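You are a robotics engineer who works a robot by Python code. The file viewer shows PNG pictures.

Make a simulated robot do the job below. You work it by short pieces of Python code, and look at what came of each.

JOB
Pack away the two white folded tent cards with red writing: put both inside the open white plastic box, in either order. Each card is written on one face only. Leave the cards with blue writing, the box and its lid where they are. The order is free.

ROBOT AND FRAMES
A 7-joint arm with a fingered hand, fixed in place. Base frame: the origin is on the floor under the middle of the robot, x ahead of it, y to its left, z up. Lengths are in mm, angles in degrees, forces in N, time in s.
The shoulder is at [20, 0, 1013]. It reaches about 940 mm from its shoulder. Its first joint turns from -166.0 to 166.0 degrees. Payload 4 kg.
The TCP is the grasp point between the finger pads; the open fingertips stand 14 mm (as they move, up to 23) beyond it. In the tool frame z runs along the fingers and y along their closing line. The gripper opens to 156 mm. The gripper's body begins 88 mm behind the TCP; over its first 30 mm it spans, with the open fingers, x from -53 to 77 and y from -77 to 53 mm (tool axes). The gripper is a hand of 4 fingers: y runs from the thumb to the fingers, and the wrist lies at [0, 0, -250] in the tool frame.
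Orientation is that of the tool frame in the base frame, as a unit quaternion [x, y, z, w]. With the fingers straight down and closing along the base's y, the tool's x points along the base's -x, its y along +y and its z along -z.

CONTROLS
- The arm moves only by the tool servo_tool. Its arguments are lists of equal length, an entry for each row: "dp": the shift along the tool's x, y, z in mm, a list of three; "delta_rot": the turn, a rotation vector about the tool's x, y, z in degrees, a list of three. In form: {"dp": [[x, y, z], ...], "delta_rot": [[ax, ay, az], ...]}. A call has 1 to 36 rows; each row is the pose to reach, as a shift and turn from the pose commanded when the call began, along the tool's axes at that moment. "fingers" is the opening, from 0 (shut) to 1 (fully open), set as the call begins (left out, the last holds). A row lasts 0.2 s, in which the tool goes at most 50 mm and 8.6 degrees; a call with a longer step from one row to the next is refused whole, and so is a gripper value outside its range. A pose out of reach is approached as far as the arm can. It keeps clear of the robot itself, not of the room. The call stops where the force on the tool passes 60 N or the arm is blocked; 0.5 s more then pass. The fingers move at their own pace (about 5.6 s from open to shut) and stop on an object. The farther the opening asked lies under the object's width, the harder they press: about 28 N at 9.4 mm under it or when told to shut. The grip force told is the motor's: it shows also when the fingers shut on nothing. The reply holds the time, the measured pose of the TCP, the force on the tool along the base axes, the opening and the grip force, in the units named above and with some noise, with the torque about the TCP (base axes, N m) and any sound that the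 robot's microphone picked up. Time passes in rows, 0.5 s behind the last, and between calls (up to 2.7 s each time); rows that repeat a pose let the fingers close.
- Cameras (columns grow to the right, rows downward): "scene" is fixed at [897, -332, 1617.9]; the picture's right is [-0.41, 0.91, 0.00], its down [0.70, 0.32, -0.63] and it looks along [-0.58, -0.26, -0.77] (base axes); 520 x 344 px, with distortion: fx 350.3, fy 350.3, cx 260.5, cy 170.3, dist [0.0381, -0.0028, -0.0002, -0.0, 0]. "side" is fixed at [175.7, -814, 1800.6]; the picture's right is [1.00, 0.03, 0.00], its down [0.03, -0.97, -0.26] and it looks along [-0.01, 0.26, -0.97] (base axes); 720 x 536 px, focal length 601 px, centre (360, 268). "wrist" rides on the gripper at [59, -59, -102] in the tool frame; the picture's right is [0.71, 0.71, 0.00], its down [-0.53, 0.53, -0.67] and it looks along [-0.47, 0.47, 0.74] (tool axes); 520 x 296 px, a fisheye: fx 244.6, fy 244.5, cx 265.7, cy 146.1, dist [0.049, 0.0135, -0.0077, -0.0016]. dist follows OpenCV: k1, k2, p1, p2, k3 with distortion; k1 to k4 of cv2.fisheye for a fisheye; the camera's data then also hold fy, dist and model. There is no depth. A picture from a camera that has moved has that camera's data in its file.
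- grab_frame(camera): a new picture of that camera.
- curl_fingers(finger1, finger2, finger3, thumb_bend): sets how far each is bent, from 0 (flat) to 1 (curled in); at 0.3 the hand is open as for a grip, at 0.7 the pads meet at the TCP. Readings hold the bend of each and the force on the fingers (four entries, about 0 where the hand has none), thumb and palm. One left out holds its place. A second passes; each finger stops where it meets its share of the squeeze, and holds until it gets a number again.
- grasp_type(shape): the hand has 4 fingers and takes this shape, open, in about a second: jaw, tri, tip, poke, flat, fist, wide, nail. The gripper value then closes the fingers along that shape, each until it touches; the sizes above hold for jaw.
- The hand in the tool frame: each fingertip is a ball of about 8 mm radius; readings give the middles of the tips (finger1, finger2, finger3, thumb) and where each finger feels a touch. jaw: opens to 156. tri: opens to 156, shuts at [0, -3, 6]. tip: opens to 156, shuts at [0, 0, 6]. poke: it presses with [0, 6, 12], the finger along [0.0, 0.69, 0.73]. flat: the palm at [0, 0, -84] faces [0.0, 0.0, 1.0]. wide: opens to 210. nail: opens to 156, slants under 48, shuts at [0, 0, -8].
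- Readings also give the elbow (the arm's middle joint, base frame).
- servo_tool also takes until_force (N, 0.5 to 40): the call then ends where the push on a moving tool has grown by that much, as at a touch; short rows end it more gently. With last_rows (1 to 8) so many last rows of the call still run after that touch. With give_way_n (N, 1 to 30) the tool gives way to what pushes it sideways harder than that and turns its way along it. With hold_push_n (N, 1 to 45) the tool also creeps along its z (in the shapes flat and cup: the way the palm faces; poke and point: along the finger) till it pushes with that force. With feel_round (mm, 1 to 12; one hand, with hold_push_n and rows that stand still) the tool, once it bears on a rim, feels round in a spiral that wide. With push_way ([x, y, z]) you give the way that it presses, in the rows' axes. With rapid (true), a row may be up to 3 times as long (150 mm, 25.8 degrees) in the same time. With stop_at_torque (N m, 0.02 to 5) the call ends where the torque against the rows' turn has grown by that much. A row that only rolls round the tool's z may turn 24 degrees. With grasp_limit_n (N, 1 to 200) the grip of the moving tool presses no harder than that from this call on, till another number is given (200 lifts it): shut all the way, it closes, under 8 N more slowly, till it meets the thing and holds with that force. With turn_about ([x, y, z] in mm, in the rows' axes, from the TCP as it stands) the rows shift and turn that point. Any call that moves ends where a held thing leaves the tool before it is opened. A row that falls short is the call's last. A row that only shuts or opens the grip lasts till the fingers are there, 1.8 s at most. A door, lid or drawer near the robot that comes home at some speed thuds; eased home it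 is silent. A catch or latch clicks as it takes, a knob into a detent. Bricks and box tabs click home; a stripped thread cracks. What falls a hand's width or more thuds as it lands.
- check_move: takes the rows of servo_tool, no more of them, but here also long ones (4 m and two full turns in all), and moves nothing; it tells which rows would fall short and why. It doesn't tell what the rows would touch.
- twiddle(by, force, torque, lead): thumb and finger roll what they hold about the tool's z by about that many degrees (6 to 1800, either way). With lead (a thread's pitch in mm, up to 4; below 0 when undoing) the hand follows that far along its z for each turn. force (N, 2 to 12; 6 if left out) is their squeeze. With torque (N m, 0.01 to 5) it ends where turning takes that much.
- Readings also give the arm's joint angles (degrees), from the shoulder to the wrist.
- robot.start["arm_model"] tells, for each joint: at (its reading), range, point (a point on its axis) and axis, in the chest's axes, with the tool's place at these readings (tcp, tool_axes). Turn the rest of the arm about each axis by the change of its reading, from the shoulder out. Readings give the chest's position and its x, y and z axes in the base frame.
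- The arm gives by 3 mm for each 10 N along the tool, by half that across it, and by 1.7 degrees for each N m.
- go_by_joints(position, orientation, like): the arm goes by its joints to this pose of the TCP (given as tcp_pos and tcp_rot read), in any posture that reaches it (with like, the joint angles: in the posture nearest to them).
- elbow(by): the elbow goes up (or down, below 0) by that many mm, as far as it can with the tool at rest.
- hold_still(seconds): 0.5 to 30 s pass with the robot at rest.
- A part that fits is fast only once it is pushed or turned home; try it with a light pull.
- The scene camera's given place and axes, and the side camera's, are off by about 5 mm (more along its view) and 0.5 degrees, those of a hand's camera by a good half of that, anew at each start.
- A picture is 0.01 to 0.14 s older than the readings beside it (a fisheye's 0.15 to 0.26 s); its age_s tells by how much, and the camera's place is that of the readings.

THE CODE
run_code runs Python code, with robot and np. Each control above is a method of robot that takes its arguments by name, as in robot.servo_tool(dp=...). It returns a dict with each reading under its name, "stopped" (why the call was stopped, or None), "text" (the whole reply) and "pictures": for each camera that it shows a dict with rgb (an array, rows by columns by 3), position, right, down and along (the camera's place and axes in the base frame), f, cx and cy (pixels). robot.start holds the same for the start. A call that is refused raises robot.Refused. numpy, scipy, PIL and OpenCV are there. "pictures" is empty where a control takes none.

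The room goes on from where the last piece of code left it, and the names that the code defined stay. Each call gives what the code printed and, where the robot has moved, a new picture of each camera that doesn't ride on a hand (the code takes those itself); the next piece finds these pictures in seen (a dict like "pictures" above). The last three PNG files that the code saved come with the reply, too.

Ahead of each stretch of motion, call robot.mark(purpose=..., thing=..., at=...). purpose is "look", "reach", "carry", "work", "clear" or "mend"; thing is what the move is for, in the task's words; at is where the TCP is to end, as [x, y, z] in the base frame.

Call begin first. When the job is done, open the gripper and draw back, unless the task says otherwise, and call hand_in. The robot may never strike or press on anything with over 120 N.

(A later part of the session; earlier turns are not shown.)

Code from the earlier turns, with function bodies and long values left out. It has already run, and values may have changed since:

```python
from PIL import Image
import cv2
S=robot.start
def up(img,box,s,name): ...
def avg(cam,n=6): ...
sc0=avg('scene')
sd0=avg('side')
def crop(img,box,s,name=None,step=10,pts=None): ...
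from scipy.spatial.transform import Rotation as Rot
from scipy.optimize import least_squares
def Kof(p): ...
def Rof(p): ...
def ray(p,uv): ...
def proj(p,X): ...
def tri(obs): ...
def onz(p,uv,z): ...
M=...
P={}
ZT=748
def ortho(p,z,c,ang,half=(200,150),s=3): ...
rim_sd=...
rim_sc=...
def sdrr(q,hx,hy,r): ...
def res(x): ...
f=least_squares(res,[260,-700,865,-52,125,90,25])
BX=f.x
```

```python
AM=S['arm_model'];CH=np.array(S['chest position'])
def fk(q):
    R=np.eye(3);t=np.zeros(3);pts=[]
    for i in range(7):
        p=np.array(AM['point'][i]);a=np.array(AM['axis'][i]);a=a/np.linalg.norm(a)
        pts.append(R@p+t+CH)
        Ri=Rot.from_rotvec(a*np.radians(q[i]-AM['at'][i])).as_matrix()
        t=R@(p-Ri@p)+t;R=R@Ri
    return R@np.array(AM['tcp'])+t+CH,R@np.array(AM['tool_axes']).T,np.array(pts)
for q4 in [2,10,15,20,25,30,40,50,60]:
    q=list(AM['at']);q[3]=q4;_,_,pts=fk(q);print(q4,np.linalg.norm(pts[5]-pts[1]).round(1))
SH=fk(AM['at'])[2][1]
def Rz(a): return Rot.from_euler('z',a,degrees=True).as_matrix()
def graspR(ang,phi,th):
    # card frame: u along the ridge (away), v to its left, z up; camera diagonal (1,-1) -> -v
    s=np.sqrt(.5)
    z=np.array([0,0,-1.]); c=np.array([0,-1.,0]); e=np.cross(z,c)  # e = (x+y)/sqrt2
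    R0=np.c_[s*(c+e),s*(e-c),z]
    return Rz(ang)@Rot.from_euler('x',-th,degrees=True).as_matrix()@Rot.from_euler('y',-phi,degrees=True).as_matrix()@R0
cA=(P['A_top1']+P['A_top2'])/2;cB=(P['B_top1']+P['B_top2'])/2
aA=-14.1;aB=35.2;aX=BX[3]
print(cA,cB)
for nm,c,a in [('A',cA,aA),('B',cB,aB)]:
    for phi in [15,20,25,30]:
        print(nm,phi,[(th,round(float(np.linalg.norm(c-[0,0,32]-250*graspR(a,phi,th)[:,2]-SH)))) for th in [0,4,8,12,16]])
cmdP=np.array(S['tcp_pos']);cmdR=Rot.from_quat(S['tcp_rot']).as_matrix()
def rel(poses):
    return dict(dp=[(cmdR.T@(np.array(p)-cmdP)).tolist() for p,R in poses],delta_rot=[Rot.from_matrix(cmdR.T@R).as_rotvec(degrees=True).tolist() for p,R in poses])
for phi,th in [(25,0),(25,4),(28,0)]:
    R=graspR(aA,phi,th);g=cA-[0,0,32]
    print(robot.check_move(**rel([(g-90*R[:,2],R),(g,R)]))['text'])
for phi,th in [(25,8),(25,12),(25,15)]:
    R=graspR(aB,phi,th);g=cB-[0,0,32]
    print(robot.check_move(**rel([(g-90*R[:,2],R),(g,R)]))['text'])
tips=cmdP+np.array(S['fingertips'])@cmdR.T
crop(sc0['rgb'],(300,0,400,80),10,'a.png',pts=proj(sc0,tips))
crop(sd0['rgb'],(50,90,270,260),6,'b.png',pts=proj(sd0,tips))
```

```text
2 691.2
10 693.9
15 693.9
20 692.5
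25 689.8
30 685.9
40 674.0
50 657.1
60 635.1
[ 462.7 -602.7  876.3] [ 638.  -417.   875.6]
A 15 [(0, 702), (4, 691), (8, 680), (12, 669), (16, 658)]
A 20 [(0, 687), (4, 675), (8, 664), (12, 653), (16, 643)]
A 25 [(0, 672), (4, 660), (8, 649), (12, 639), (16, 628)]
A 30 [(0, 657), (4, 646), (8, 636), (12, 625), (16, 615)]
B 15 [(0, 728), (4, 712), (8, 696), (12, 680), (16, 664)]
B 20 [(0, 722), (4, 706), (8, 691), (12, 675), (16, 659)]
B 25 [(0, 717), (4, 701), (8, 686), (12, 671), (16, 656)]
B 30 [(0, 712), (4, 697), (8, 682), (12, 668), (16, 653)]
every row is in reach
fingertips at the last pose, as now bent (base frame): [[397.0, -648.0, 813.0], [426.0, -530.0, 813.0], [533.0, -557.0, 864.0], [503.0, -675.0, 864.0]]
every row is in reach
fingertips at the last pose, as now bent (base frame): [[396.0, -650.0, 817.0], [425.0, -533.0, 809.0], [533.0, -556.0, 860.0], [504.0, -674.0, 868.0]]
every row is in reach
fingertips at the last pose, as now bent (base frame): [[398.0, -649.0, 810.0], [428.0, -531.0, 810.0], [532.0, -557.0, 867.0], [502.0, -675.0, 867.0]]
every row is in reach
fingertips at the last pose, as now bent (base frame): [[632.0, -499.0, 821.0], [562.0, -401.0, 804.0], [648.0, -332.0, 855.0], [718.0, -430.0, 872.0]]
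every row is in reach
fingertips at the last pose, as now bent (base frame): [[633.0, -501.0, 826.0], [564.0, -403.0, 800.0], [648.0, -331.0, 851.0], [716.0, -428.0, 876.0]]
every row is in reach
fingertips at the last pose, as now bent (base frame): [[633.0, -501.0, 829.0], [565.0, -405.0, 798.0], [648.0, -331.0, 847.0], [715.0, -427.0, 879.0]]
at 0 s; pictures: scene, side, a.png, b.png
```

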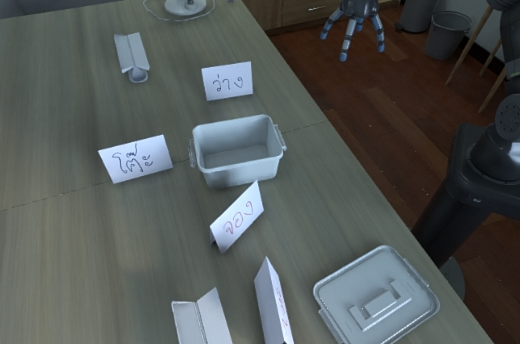

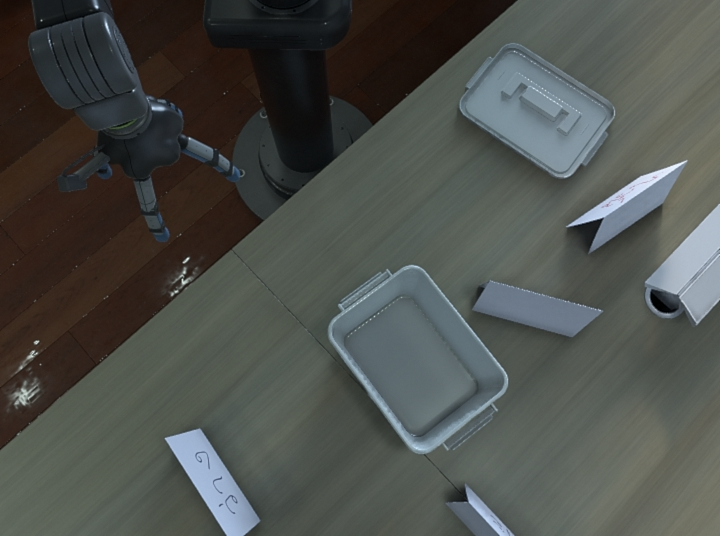

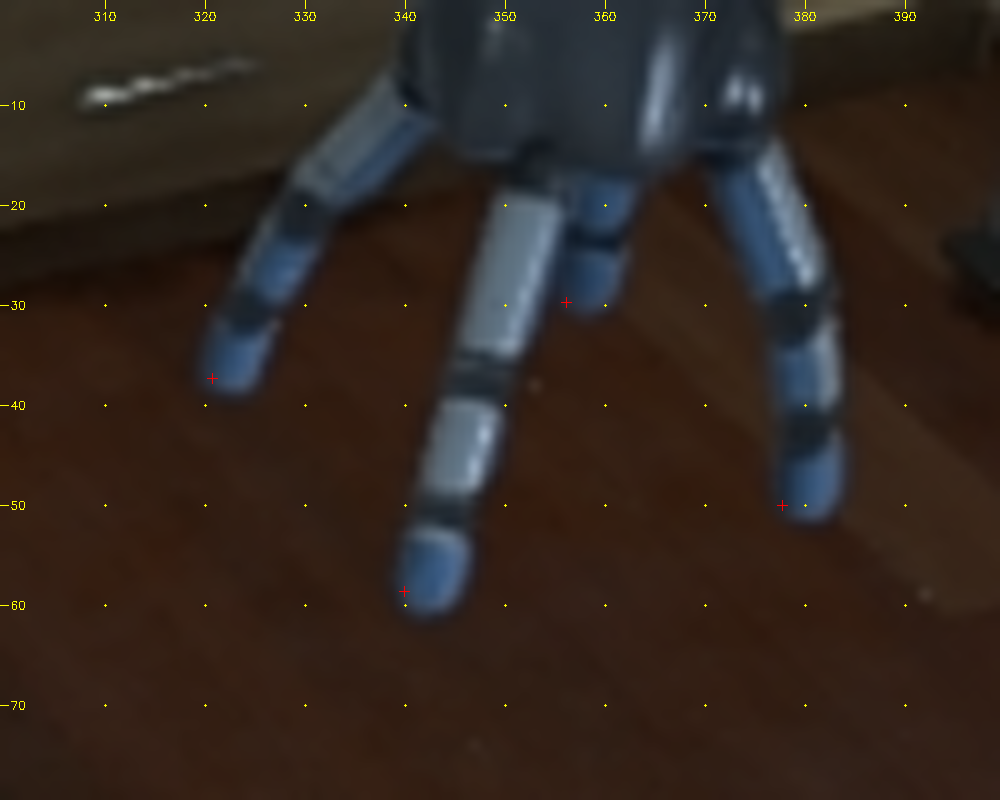

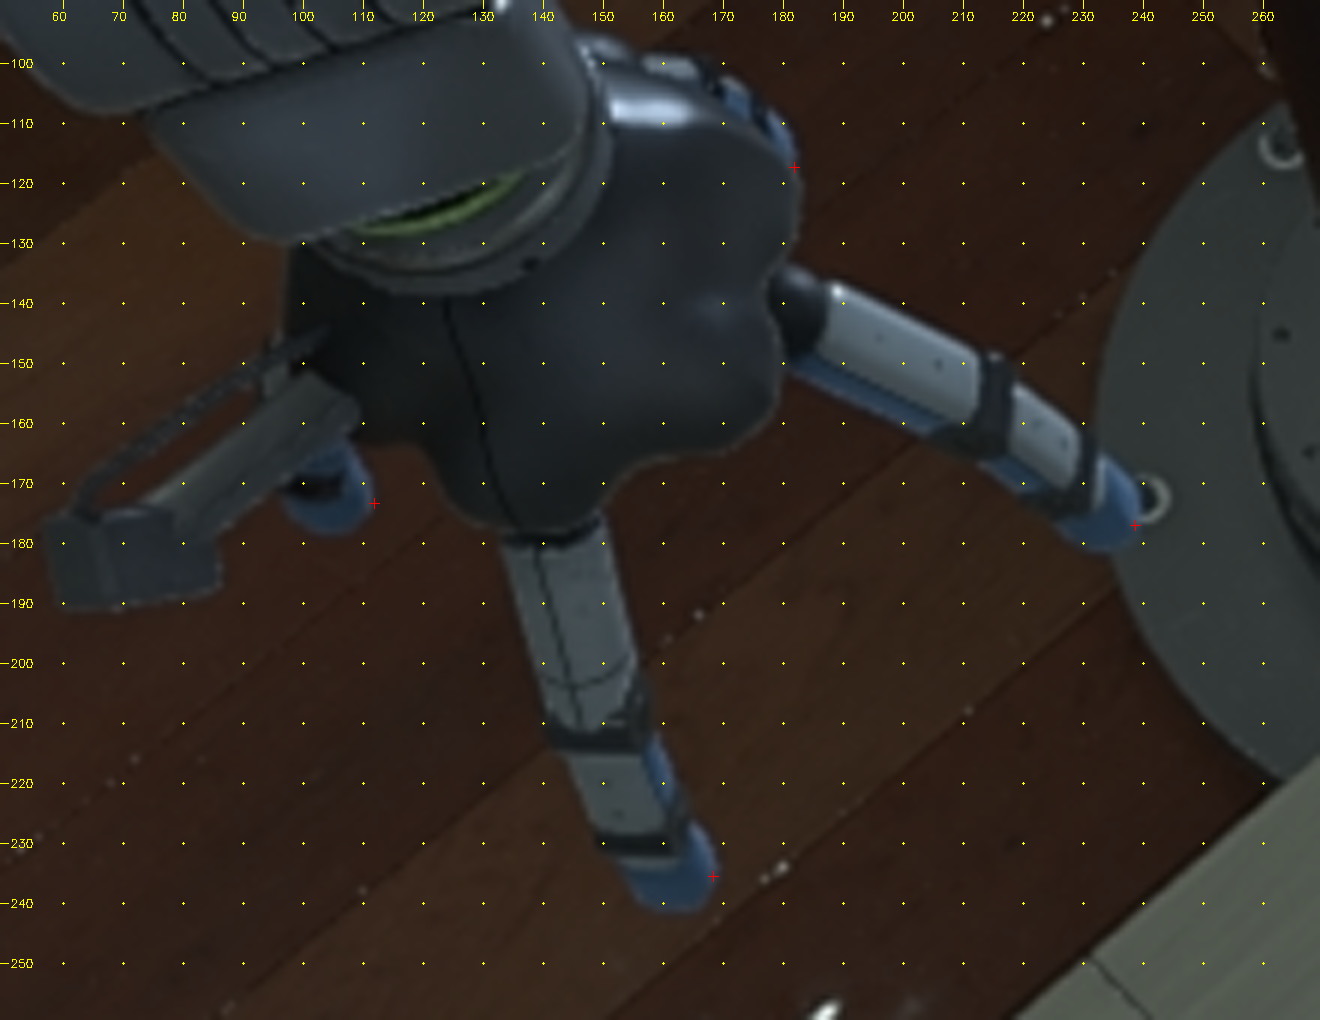

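```python
known=[('scene',tips[0],(358.3,28.2)),('scene',tips[1],(380.4,48.6)),('scene',tips[2],(342.3,57.8)),('scene',tips[3],(322.6,36.0)),
('side',tips[0],(104.8,172.0)),('side',tips[2],(232.8,174.8)),('side',tips[3],(161.5,234.8))]
ties={k:[('scene',None,a),('side',None,b)] for k,(a,b) in M.items() if k[0]!='h'}
def adj(p,x):
    q=dict(p);R=Rof(p);R2=Rot.from_rotvec(np.radians(x[3:6])).as_matrix()@R
    q['right'],q['down'],q['along']=R2;q['position']=np.array(p['position'])+R.T@x[:3];return q
CI={'scene':0,'side':1,'wrist':2};BASE={'scene':sc0,'side':sd0}
wknown=[]
def bundle():
    global CX,Q
    ks=list(ties)
    def cam(n,p,x): return adj(p if p is not None else BASE[n],x[6*CI[n]:6*CI[n]+6])
    X0=[tri([(cam(n,p,np.zeros(18)),uv) for n,p,uv in ties[k]])[0] for k in ks]
    def r(x):
        o=[x[:18]/np.array([4,4,7,.4,.4,.4]*2+[2,2,3,.25,.25,.25])]
        for n,X,uv in known:o.append((proj(cam(n,None,x),X)[0]-uv)/.8)
        for p,X,uv in wknown:o.append((proj(cam('wrist',p,x),X)[0]-uv)/2.5)
        for i,k in enumerate(ks):
            for n,p,uv in ties[k]:o.append((proj(cam(n,p,x),x[18+3*i:21+3*i])[0]-uv)/(.5 if n!='wrist' else 1))
        return np.concatenate(o)
    f=least_squares(r,np.r_[np.zeros(18),np.ravel(X0)],loss='soft_l1')
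    CX=f.x[:18].reshape(3,6);Q=dict(zip(ks,f.x[18:].reshape(-1,3)))
    with np.printoptions(precision=2): print(CX,np.abs(f.fun).max(),np.sqrt(np.mean(f.fun**2)))
    for k in ks:print(k,Q[k])
def C(n,p=None): return adj(p if p is not None else BASE[n],CX[CI[n]])
bundle()
cA=(Q['A_top1']+Q['A_top2'])/2;d=Q['A_top2']-Q['A_top1'];aA=np.degrees(np.arctan2(d[1],d[0]));print(cA,aA)
from scipy.spatial.transform import Slerp
def path(ctrl,R1,vmax=42,wmax=7,rs=(0,1),nmin=3,R0=None):
    # Bezier from the commanded pose through control points, eased at both ends
    from scipy.special import comb
    pts=np.array([cmdP]+list(ctrl),float);n=len(pts)-1;t=np.linspace(0,1,600)
    B=sum(comb(n,i)*(t**i*(1-t)**(n-i))[:,None]*pts[i] for i in range(n+1))
    return along(B,R1,vmax,wmax,rs,nmin)
def along(B,R1,vmax=42,wmax=7,rs=(0,1),nmin=3):
    L=np.r_[0,np.cumsum(np.linalg.norm(np.diff(B,axis=0),axis=1))]
    sl=Slerp([0,1],Rot.from_matrix([cmdR,R1]))
    for N in range(nmin,37):
        v=np.minimum(1,np.minimum(np.arange(1,N+1)/3,np.arange(N,0,-1)/3.5));s=np.cumsum(v)/v.sum()
        ps=np.c_[[np.interp(s*L[-1],L,B[:,j]) for j in range(3)]].T
        Rs=sl(np.clip((s-rs[0])/(rs[1]-rs[0]),0,1)).as_matrix()
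        dv=np.linalg.norm(np.diff(np.vstack([cmdP,ps]),axis=0),axis=1).max()
        Ra=Rot.from_matrix(np.r_[[cmdR],Rs]);dw=np.degrees((Ra[:-1].inv()*Ra[1:]).magnitude()).max()
        if dv<=vmax and dw<=wmax:break
    return list(zip(ps,Rs))
def go(poses,**kw):
    global cmdP,cmdR,last
    last=robot.servo_tool(**rel(poses),**kw)
    if last['stopped']: cmdP=np.array(last['tcp_pos']);cmdR=Rot.from_quat(last['tcp_rot']).as_matrix()
    else: cmdP,cmdR=np.array(poses[-1][0]),poses[-1][1]
    print(last['text']);print('aim',np.array(poses[-1][0]),'rot err',(Rot.from_quat(last['tcp_rot'])*Rot.from_matrix(poses[-1][1]).inv()).as_rotvec(degrees=True))
    return last
RA=graspR(aA,24,0);gA=cA-[0,0,32];hA=gA-90*RA[:,2]
pl=path([[150,-560,1060],hA-90*RA[:,2],hA],RA);print(len(pl),hA)
print(robot.check_move(**rel(pl))['text'])
```

```text
[[ 0.15 -0.06  0.81  0.12  0.37 -0.12]
 [ 2.82  1.77  5.74  0.03 -0.24 -0.23]
 [-0.    0.   -0.   -0.   -0.    0.  ]] 1.3569332829210907 0.3187184259470736
A_top1 [ 380.2 -583.8  878. ]
A_top2 [ 554.7 -628.6  877.1]
A_b1f [ 385.2 -562.2  749.3]
A_b2b [ 548.3 -650.7  750.6]
B_top1 [ 569.  -473.4  875.7]
B_top2 [ 715.7 -370.   878. ]
B_b1b [ 587.7 -498.6  749.7]
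B_b1f [ 549.6 -447.8  751.2]
C_t [-104.5 -834.5  877.1]
C_b [ -85.9 -819.6  749.8]
C_b2 [  23.4 -961.9  750.5]
D_t [ 337.4 -910.6  874.7]
D_b [ 357.1 -897.3  748.2]
seam [ -55.5 -506.5  752.1]
[ 467.4 -606.2  877.6] -14.409697060563783
16 [ 432.  -597.1  927.8]
every row is in reach
fingertips at the last pose, as now bent (base frame): [[365.0, -642.0, 897.0], [395.0, -525.0, 897.0], [503.0, -552.0, 947.0], [473.0, -670.0, 947.0]]
at 0 s; pictures: scene, side
```

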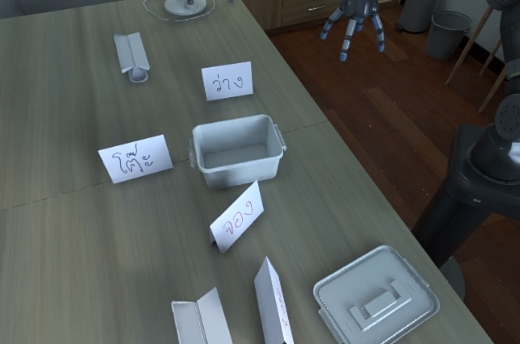

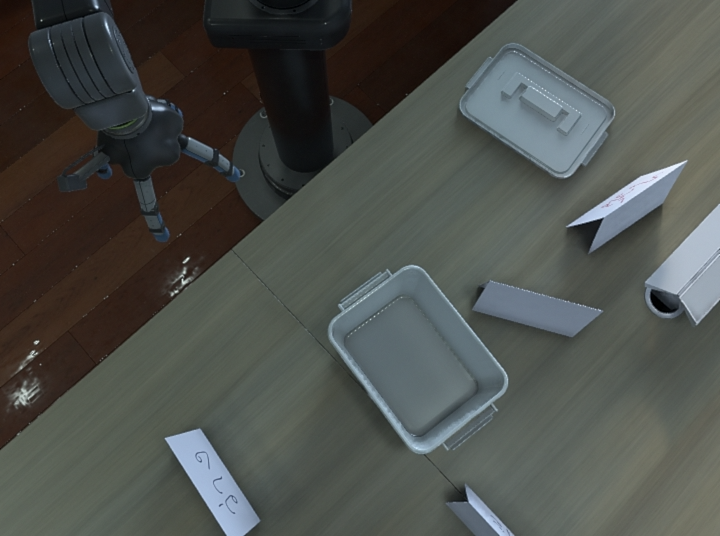

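```python
robot.mark(purpose='reach',thing='tent card with red writing next to the box',at=gA.tolist())
go(pl,fingers=0.5)
def look():
    global sc,sd,wr,tips
    sc=avg('scene',4);sd=avg('side',4);wr=avg('wrist',3)
    tips=np.array(last['tcp_pos'])+np.array(last['fingertips'])@Rot.from_quat(last['tcp_rot']).as_matrix().T
look();print(tips)
crop(sc['rgb'],(190,110,330,270),8,'a.png',pts=proj(C('scene'),tips))
crop(sd['rgb'],(440,190,640,360),7,'b.png',pts=proj(C('side'),tips))
crop(wr['rgb'],(0,0,520,296),3,'c.png',step=20,pts=proj(C('wrist',wr),np.r_[tips,[Q[k] for k in Q if k[0] in 'AB']]))
print(proj(C('scene'),tips),proj(C('side'),tips))
```

```text
clock: 3.8
tcp_pos: [430.7, -596.0, 926.6]
tcp_rot: [-0.257, 0.943, -0.104, 0.181]
wrist_force: [0.5, 0.3, 0.5]
moment: [-0.01, 0.02, -0.02]
finger_gap: 77.4
finger_force: 0.0
shape: jaw
bend: [0.5, 0.5, 0.5, 0.5]
finger forces: [0.0, 0.1, 0.0, 0.1, 0.1, 0.0]
fingertips: [[47.4, 0.1, 6.1], [0.4, 46.3, 5.9], [-46.8, -0.3, 5.6], [0.3, -47.2, 6.1]]
joint angles: [-94.3, -72.9, -98.2, 45.5, 118.6, -74.6, 18.1]
elbow: [77.9, -311.3, 1103.9]
joints allow a turn about the tool's z of: [160.0, -190.0]
chest position: [-0.7, -1.2, 1013.7]
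chest axes: [[1.0, 0.0, 0.0], [0.0, 1.0, 0.0], [0.0, 0.0, 1.0]]
aim [ 432.  -597.1  927.8] rot err [-0.1 -0.1 -0.1]
[[ 395.  -621.3  907.3]
 [ 412.  -557.6  907.7]
 [ 470.6 -572.4  935.1]
 [ 454.  -636.7  934.6]]
[[241.1 171.8]
 [260.6 184.5]
 [244.7 193.4]
 [224.2 179.8]] [[504.6 299.6]
 [514.1 259.2]
 [558.6 264.6]
 [549.9 307. ]]
at 4 s; pictures: scene, side, a.png, b.png, c.png
```

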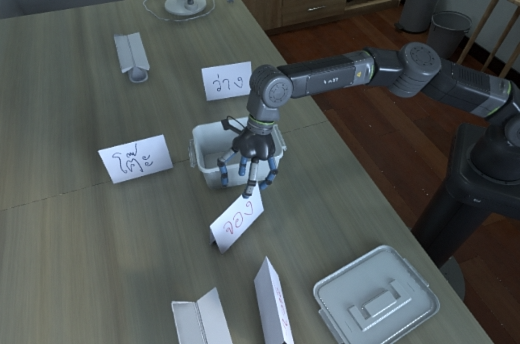

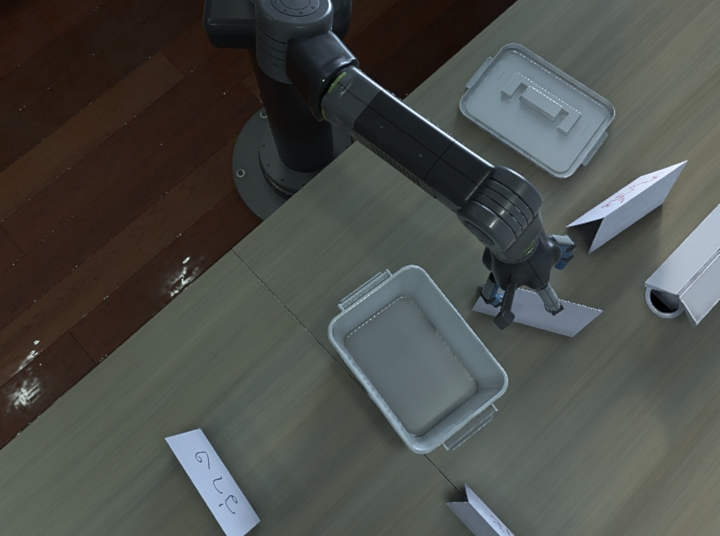

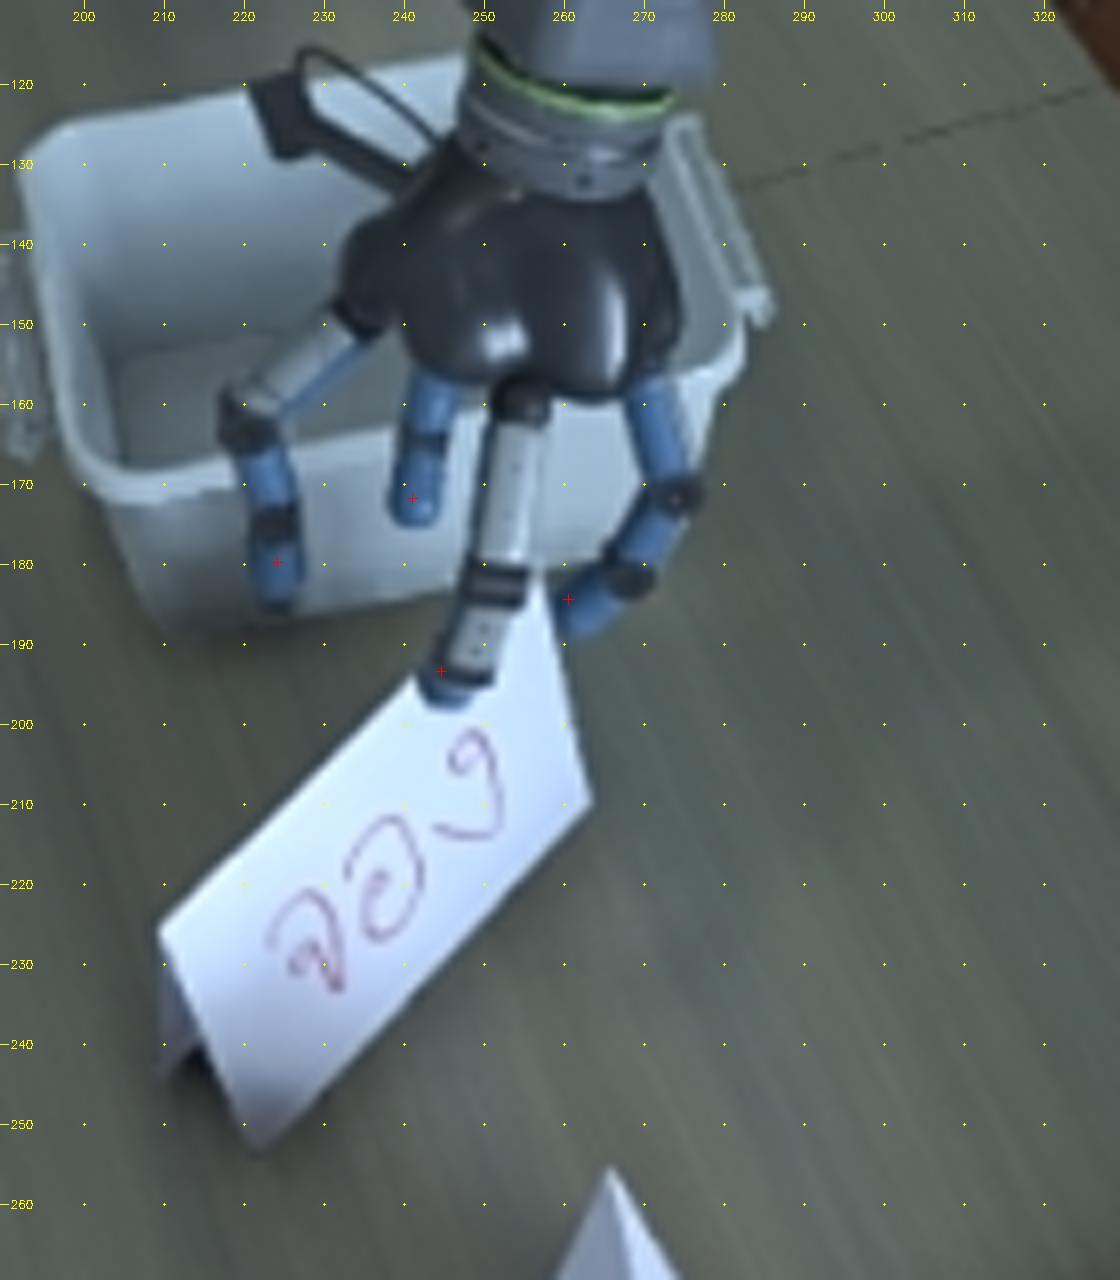

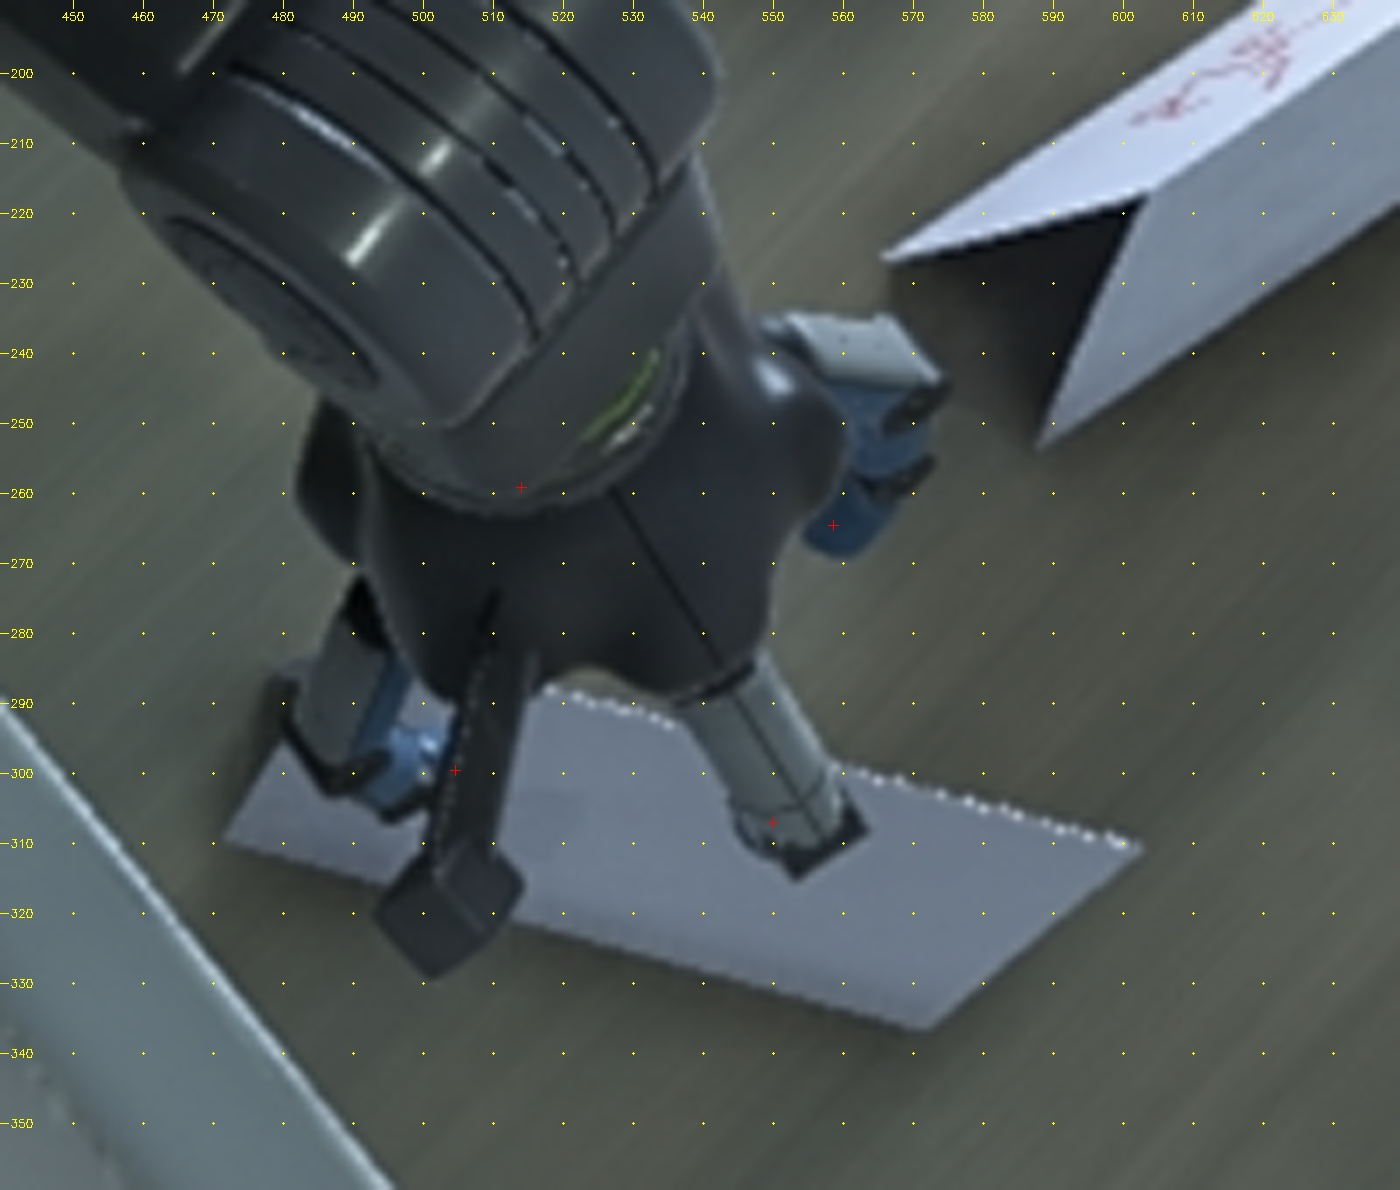

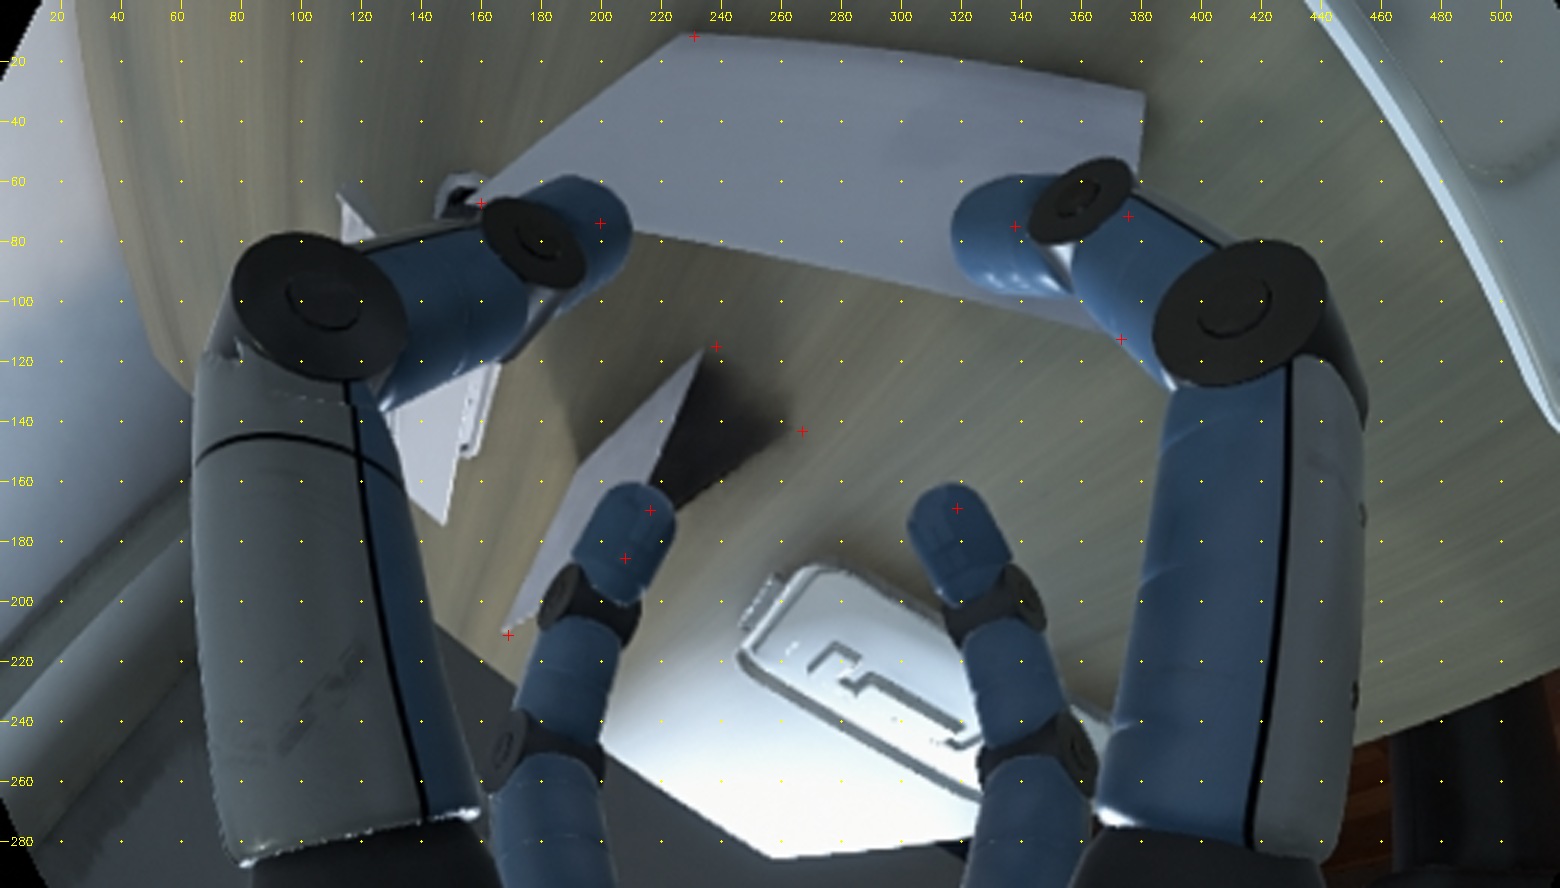

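```python
known+=[('scene',tips[0],(241.2,172.4)),('scene',tips[1],(261.8,186.2)),('scene',tips[2],(245.0,194.9)),('scene',tips[3],(224.2,182.2)),('side',tips[2],(559.7,264.0))]
w1=wr
wknown+=[(w1,tips[0],(335,77)),(w1,tips[1],(315,172)),(w1,tips[2],(212.5,172)),(w1,tips[3],(193,76))]
ties['A_b2b'].append(('wrist',w1,(227,10)));ties['B_b1b'].append(('wrist',w1,(234.7,114.7)));ties['B_top2'].append(('wrist',w1,(166.3,211)))
ties['A_b1b']=[('side',None,(471.3,309.3)),('wrist',w1,(381.5,30.3))]
ties['B_b2b']=[('side',None,(662.5,203)),('wrist',w1,(192,155.5))]
bundle()
def res(x):
    cx,cy,z,a,hx,hy,r=x
    X=np.array([onz(C('side'),uv,z) for uv in rim_sd]+[onz(C('scene'),uv,z) for uv in rim_sc])[:,:2]-[cx,cy]
    a=np.radians(a);q=X@np.array([[np.cos(a),-np.sin(a)],[np.sin(a),np.cos(a)]])
    return sdrr(q,hx,hy,r)
BX=least_squares(res,BX).x;print(BX)
cA=(Q['A_top1']+Q['A_top2'])/2;d=Q['A_top2']-Q['A_top1'];aA=np.degrees(np.arctan2(d[1],d[0]));print(cA,aA)
cB=(Q['B_top1']+Q['B_top2'])/2;d=Q['B_top2']-Q['B_top1'];aB=np.degrees(np.arctan2(d[1],d[0]));print(cB,aB)
```

```text
[[ 0.58 -1.85  4.39  0.04  0.47 -0.44]
 [ 1.25  0.29  6.76  0.17 -0.3  -0.39]
 [ 2.11 -1.39  1.33  0.11 -0.18 -0.04]] 1.20950683169319 0.41271293999563347
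A_top1 [ 378.8 -585.9  880.5]
A_top2 [ 552.4 -631.1  880. ]
A_b1f [ 383.9 -564.8  752.3]
A_b2b [ 546.  -653.5  754.7]
B_top1 [ 567.1 -476.5  878. ]
B_top2 [ 713.6 -374.   879.8]
B_b1b [ 585.8 -502.2  753.3]
B_b1f [ 548.  -451.3  754. ]
C_t [-104.7 -834.2  880.2]
C_b [ -86.1 -819.8  753.6]
C_b2 [  22.5 -961.7  755.2]
D_t [ 335.1 -911.3  878.7]
D_b [ 354.8 -898.4  752.7]
seam [ -55.  -507.9  754.2]
A_b1b [ 375.3 -605.6  737.8]
B_b2b [ 730.8 -402.1  754.3]
[ 264.2 -705.2  873.1  -52.1  123.    93.7   28.1]
[ 465.6 -608.5  880.2] -14.592159657860503
[ 640.4 -425.2  878.9] 34.98561533779963
at 4 s; pictures: none, as the robot has not moved
```

```python
RA=graspR(aA,24,0);gA=np.array([465.5,-608.5,847.])
robot.mark(purpose='reach',thing='tent card with red writing next to the box',at=gA.tolist())
go(path([gA],RA,vmax=24))
if not last['stopped'] and max(last['finger forces'])<0.6:
    go([(gA,RA)],fingers=0.0,grasp_limit_n=5)
look();print(tips)
crop(sc['rgb'],(190,110,330,270),8,'a.png',pts=proj(C('scene'),[Q[k] for k in Q if k[0]=='A']))
crop(sd['rgb'],(440,190,640,360),7,'b.png',pts=proj(C('side'),[Q[k] for k in Q if k[0]=='A']))
crop(wr['rgb'],(0,0,520,296),3,'c.png',step=20,pts=proj(C('wrist',wr),np.linspace(Q['A_top1'],Q['A_top2'],13)))
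```

```text
clock: 5.7
tcp_pos: [465.2, -608.1, 846.1]
tcp_rot: [-0.257, 0.943, -0.104, 0.181]
wrist_force: [-0.3, 0.5, -0.5]
moment: [0.01, -0.03, -0.03]
finger_gap: 77.4
finger_force: 0.0
shape: jaw
bend: [0.5, 0.5, 0.5, 0.5]
finger forces: [0.0, 0.0, 0.0, 0.0, 0.0, 0.0]
fingertips: [[47.4, 0.1, 6.1], [0.4, 46.3, 5.9], [-46.8, -0.3, 5.6], [0.3, -47.2, 6.1]]
joint angles: [-102.1, -81.3, -99.6, 35.7, 114.7, -70.4, 14.8]
elbow: [122.2, -308.5, 1058.7]
joints allow a turn about the tool's z of: [160.0, -180.0]
chest position: [-0.7, -1.2, 1013.7]
chest axes: [[1.0, 0.0, 0.0], [0.0, 1.0, 0.0], [0.0, 0.0, 1.0]]
aim [ 465.5 -608.5  847. ] rot err [-0.1 -0.1  0.1]
clock: 9.4
tcp_pos: [465.1, -608.2, 846.4]
tcp_rot: [-0.257, 0.943, -0.104, 0.181]
wrist_force: [0.0, 0.4, -0.9]
mean force: [-0.06, -0.1, -0.02]
moment: [0.01, -0.01, -0.02]
finger_gap: 0.1
finger_force: 5.1
shape: jaw
bend: [0.68, 0.68, 0.68, 0.7]
finger forces: [0.0, 0.0, 0.1, 0.0, 0.1, 0.1]
fingertips: [[9.1, -1.0, 9.5], [-0.5, 9.3, 7.4], [-10.6, 2.3, 7.9], [0.0, -8.3, 7.4]]
joint angles: [-102.1, -81.3, -99.5, 35.7, 114.7, -70.4, 14.8]
elbow: [122.0, -307.4, 1055.5]
joints allow a turn about the tool's z of: [160.0, -180.0]
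chest position: [-0.7, -1.2, 1013.7]
chest axes: [[1.0, 0.0, 0.0], [0.0, 1.0, 0.0], [0.0, 0.0, 1.0]]
aim [ 465.5 -608.5  847. ] rot err [-0.1 -0.1  0.1]
[[ 462.  -614.8  835.4]
 [ 464.3 -600.8  837.1]
 [ 475.7 -601.5  841.6]
 [ 471.7 -616.   842. ]]
at 9 s; pictures: scene, side, a.png, b.png, c.png
```

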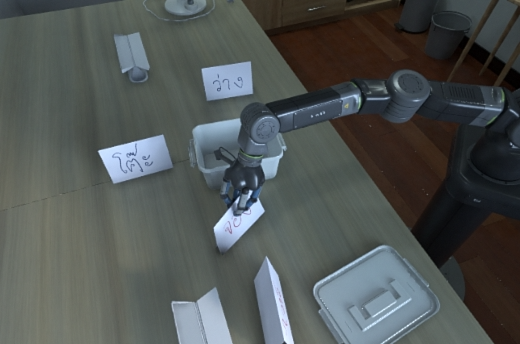

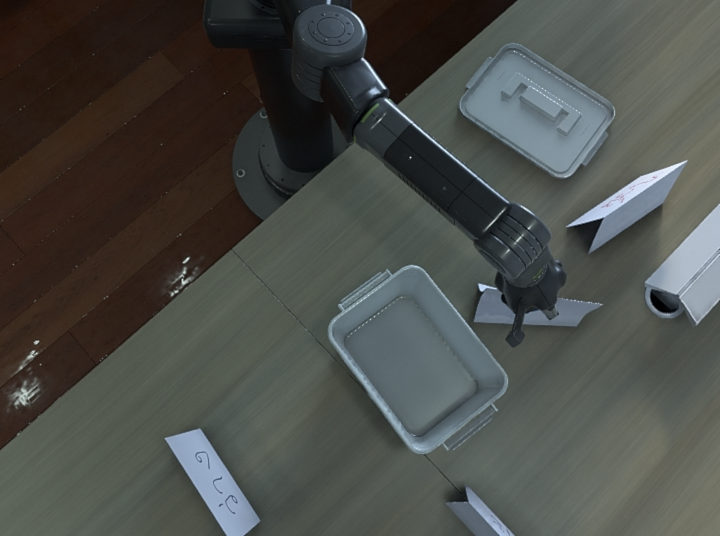

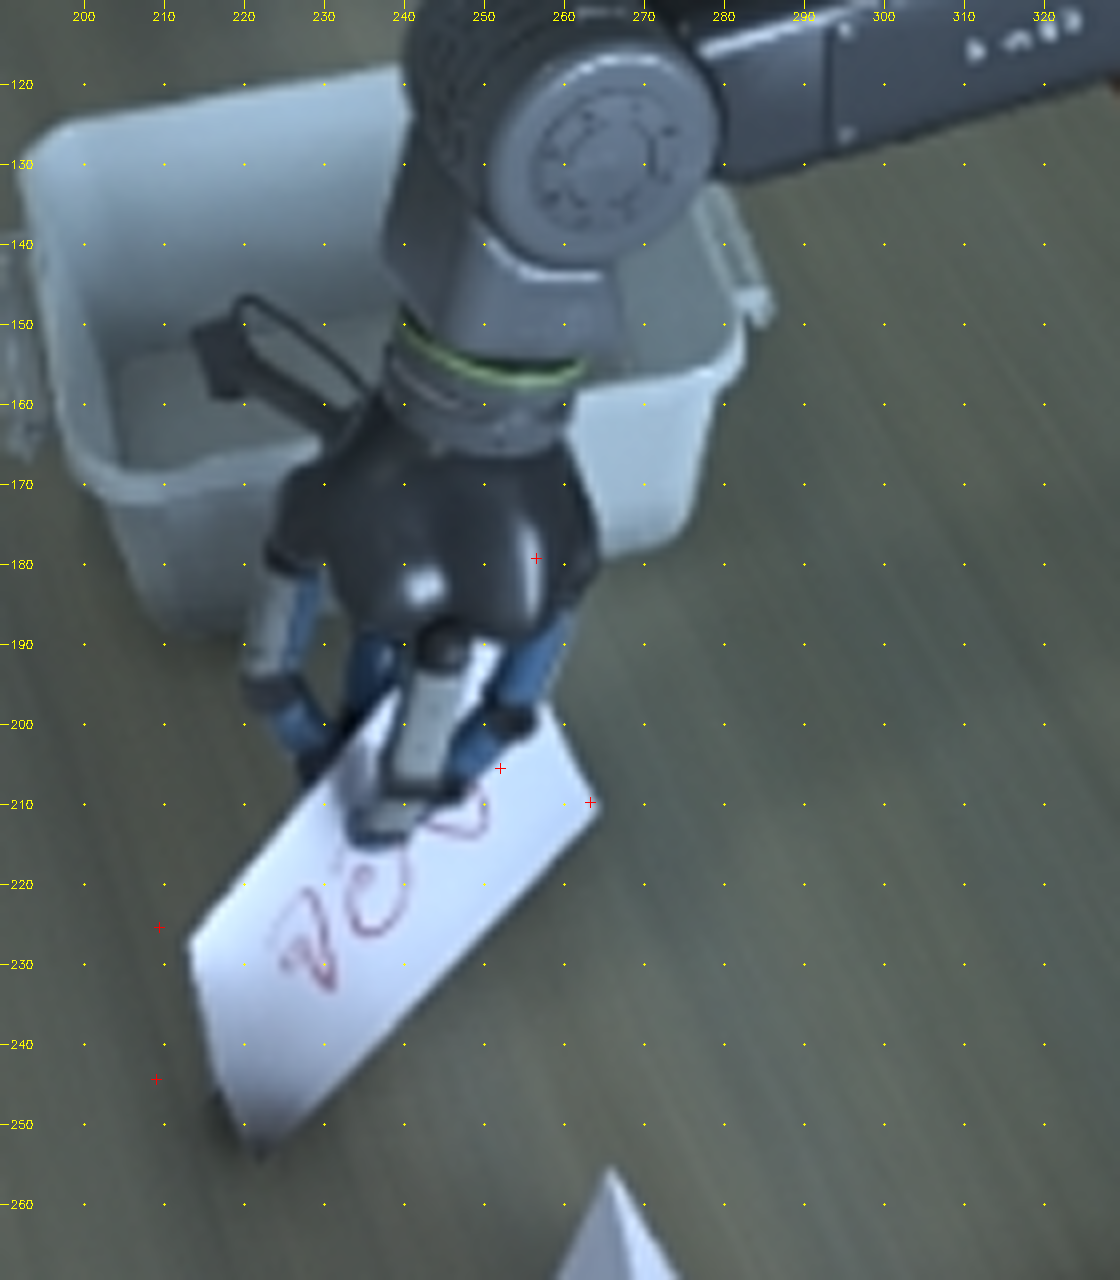

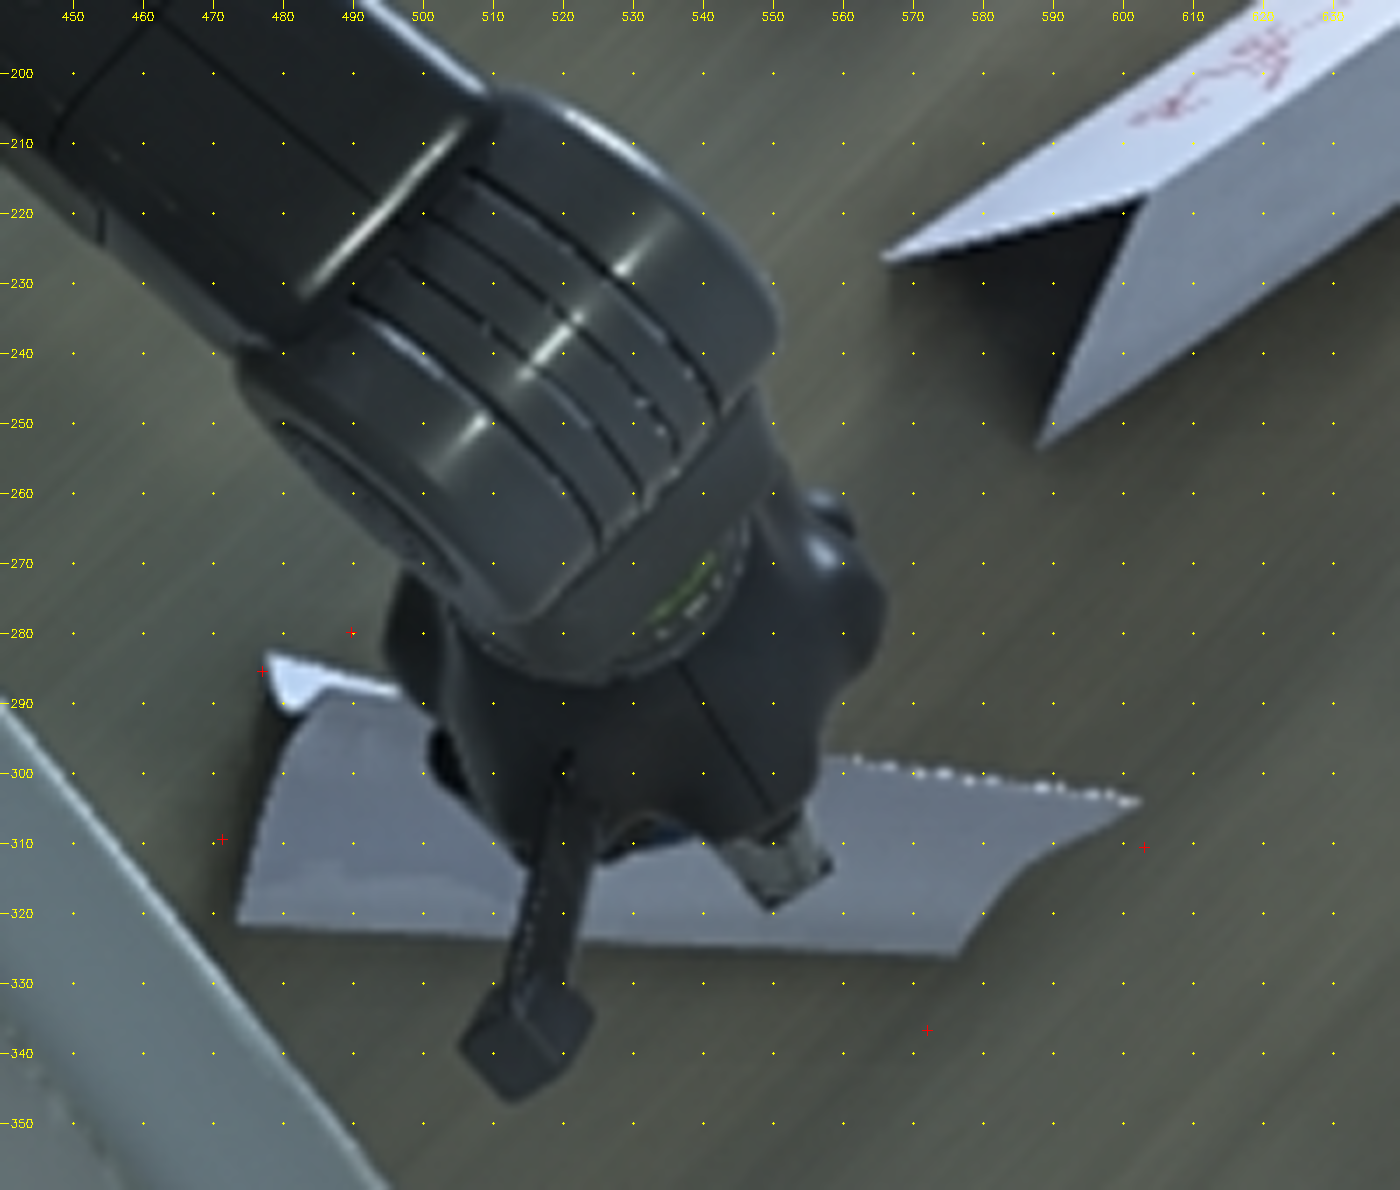

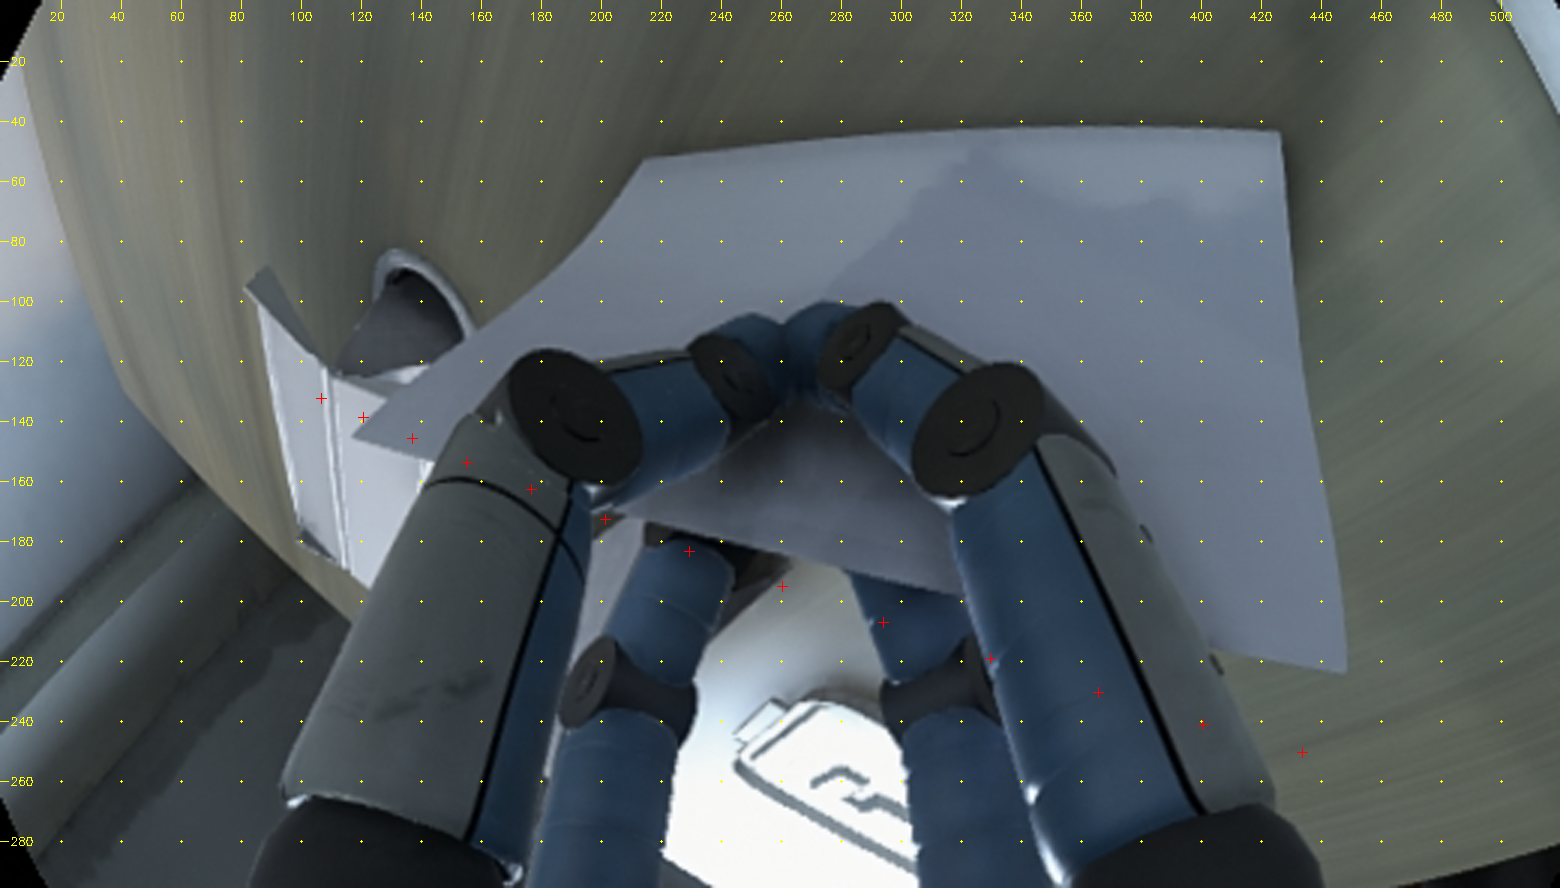

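```python
aX=BX[3];uX=Rz(aX)[:,0];vX=Rz(aX)[:,1];cX=np.array([BX[0],BX[1],0])
def bx(X): return (np.array(X)-cX)@Rz(aX)
def xb(u,v,z): return cX+Rz(aX)@np.array([u,v,z],float)
robot.mark(purpose='carry',thing='first tent card with red writing',at=xb(0,-34,852).tolist())
go(path([gA+[0,0,25],gA+[0,0,50]-15*uX],RA,vmax=14))
look()
crop(sc['rgb'],(190,110,330,270),8,'a.png')
crop(sd['rgb'],(440,190,640,360),7,'b.png')
crop(wr['rgb'],(0,0,520,296),3,'c.png',step=20)
```

```text
clock: 11.2
tcp_pos: [457.4, -595.8, 896.4]
tcp_rot: [-0.257, 0.943, -0.105, 0.182]
wrist_force: [0.3, -0.3, 0.0]
moment: [0.02, 0.0, 0.0]
finger_gap: 0.1
finger_force: 4.9
shape: jaw
bend: [0.68, 0.68, 0.68, 0.7]
finger forces: [0.0, 0.0, 0.0, 0.0, 0.1, 0.0]
fingertips: [[9.1, -1.0, 9.5], [-0.5, 9.3, 7.4], [-10.6, 2.3, 7.9], [0.0, -8.3, 7.4]]
joint angles: [-98.8, -75.6, -100.4, 41.3, 118.1, -72.4, 17.6]
elbow: [107.5, -308.3, 1086.2]
joints allow a turn about the tool's z of: [160.0, -190.0]
chest position: [-0.7, -1.2, 1013.7]
chest axes: [[1.0, 0.0, 0.0], [0.0, 1.0, 0.0], [0.0, 0.0, 1.0]]
aim [ 456.3 -596.7  897. ] rot err [-0.2 -0.2  0.1]
at 11 s; pictures: scene, side, a.png, b.png, c.png
```

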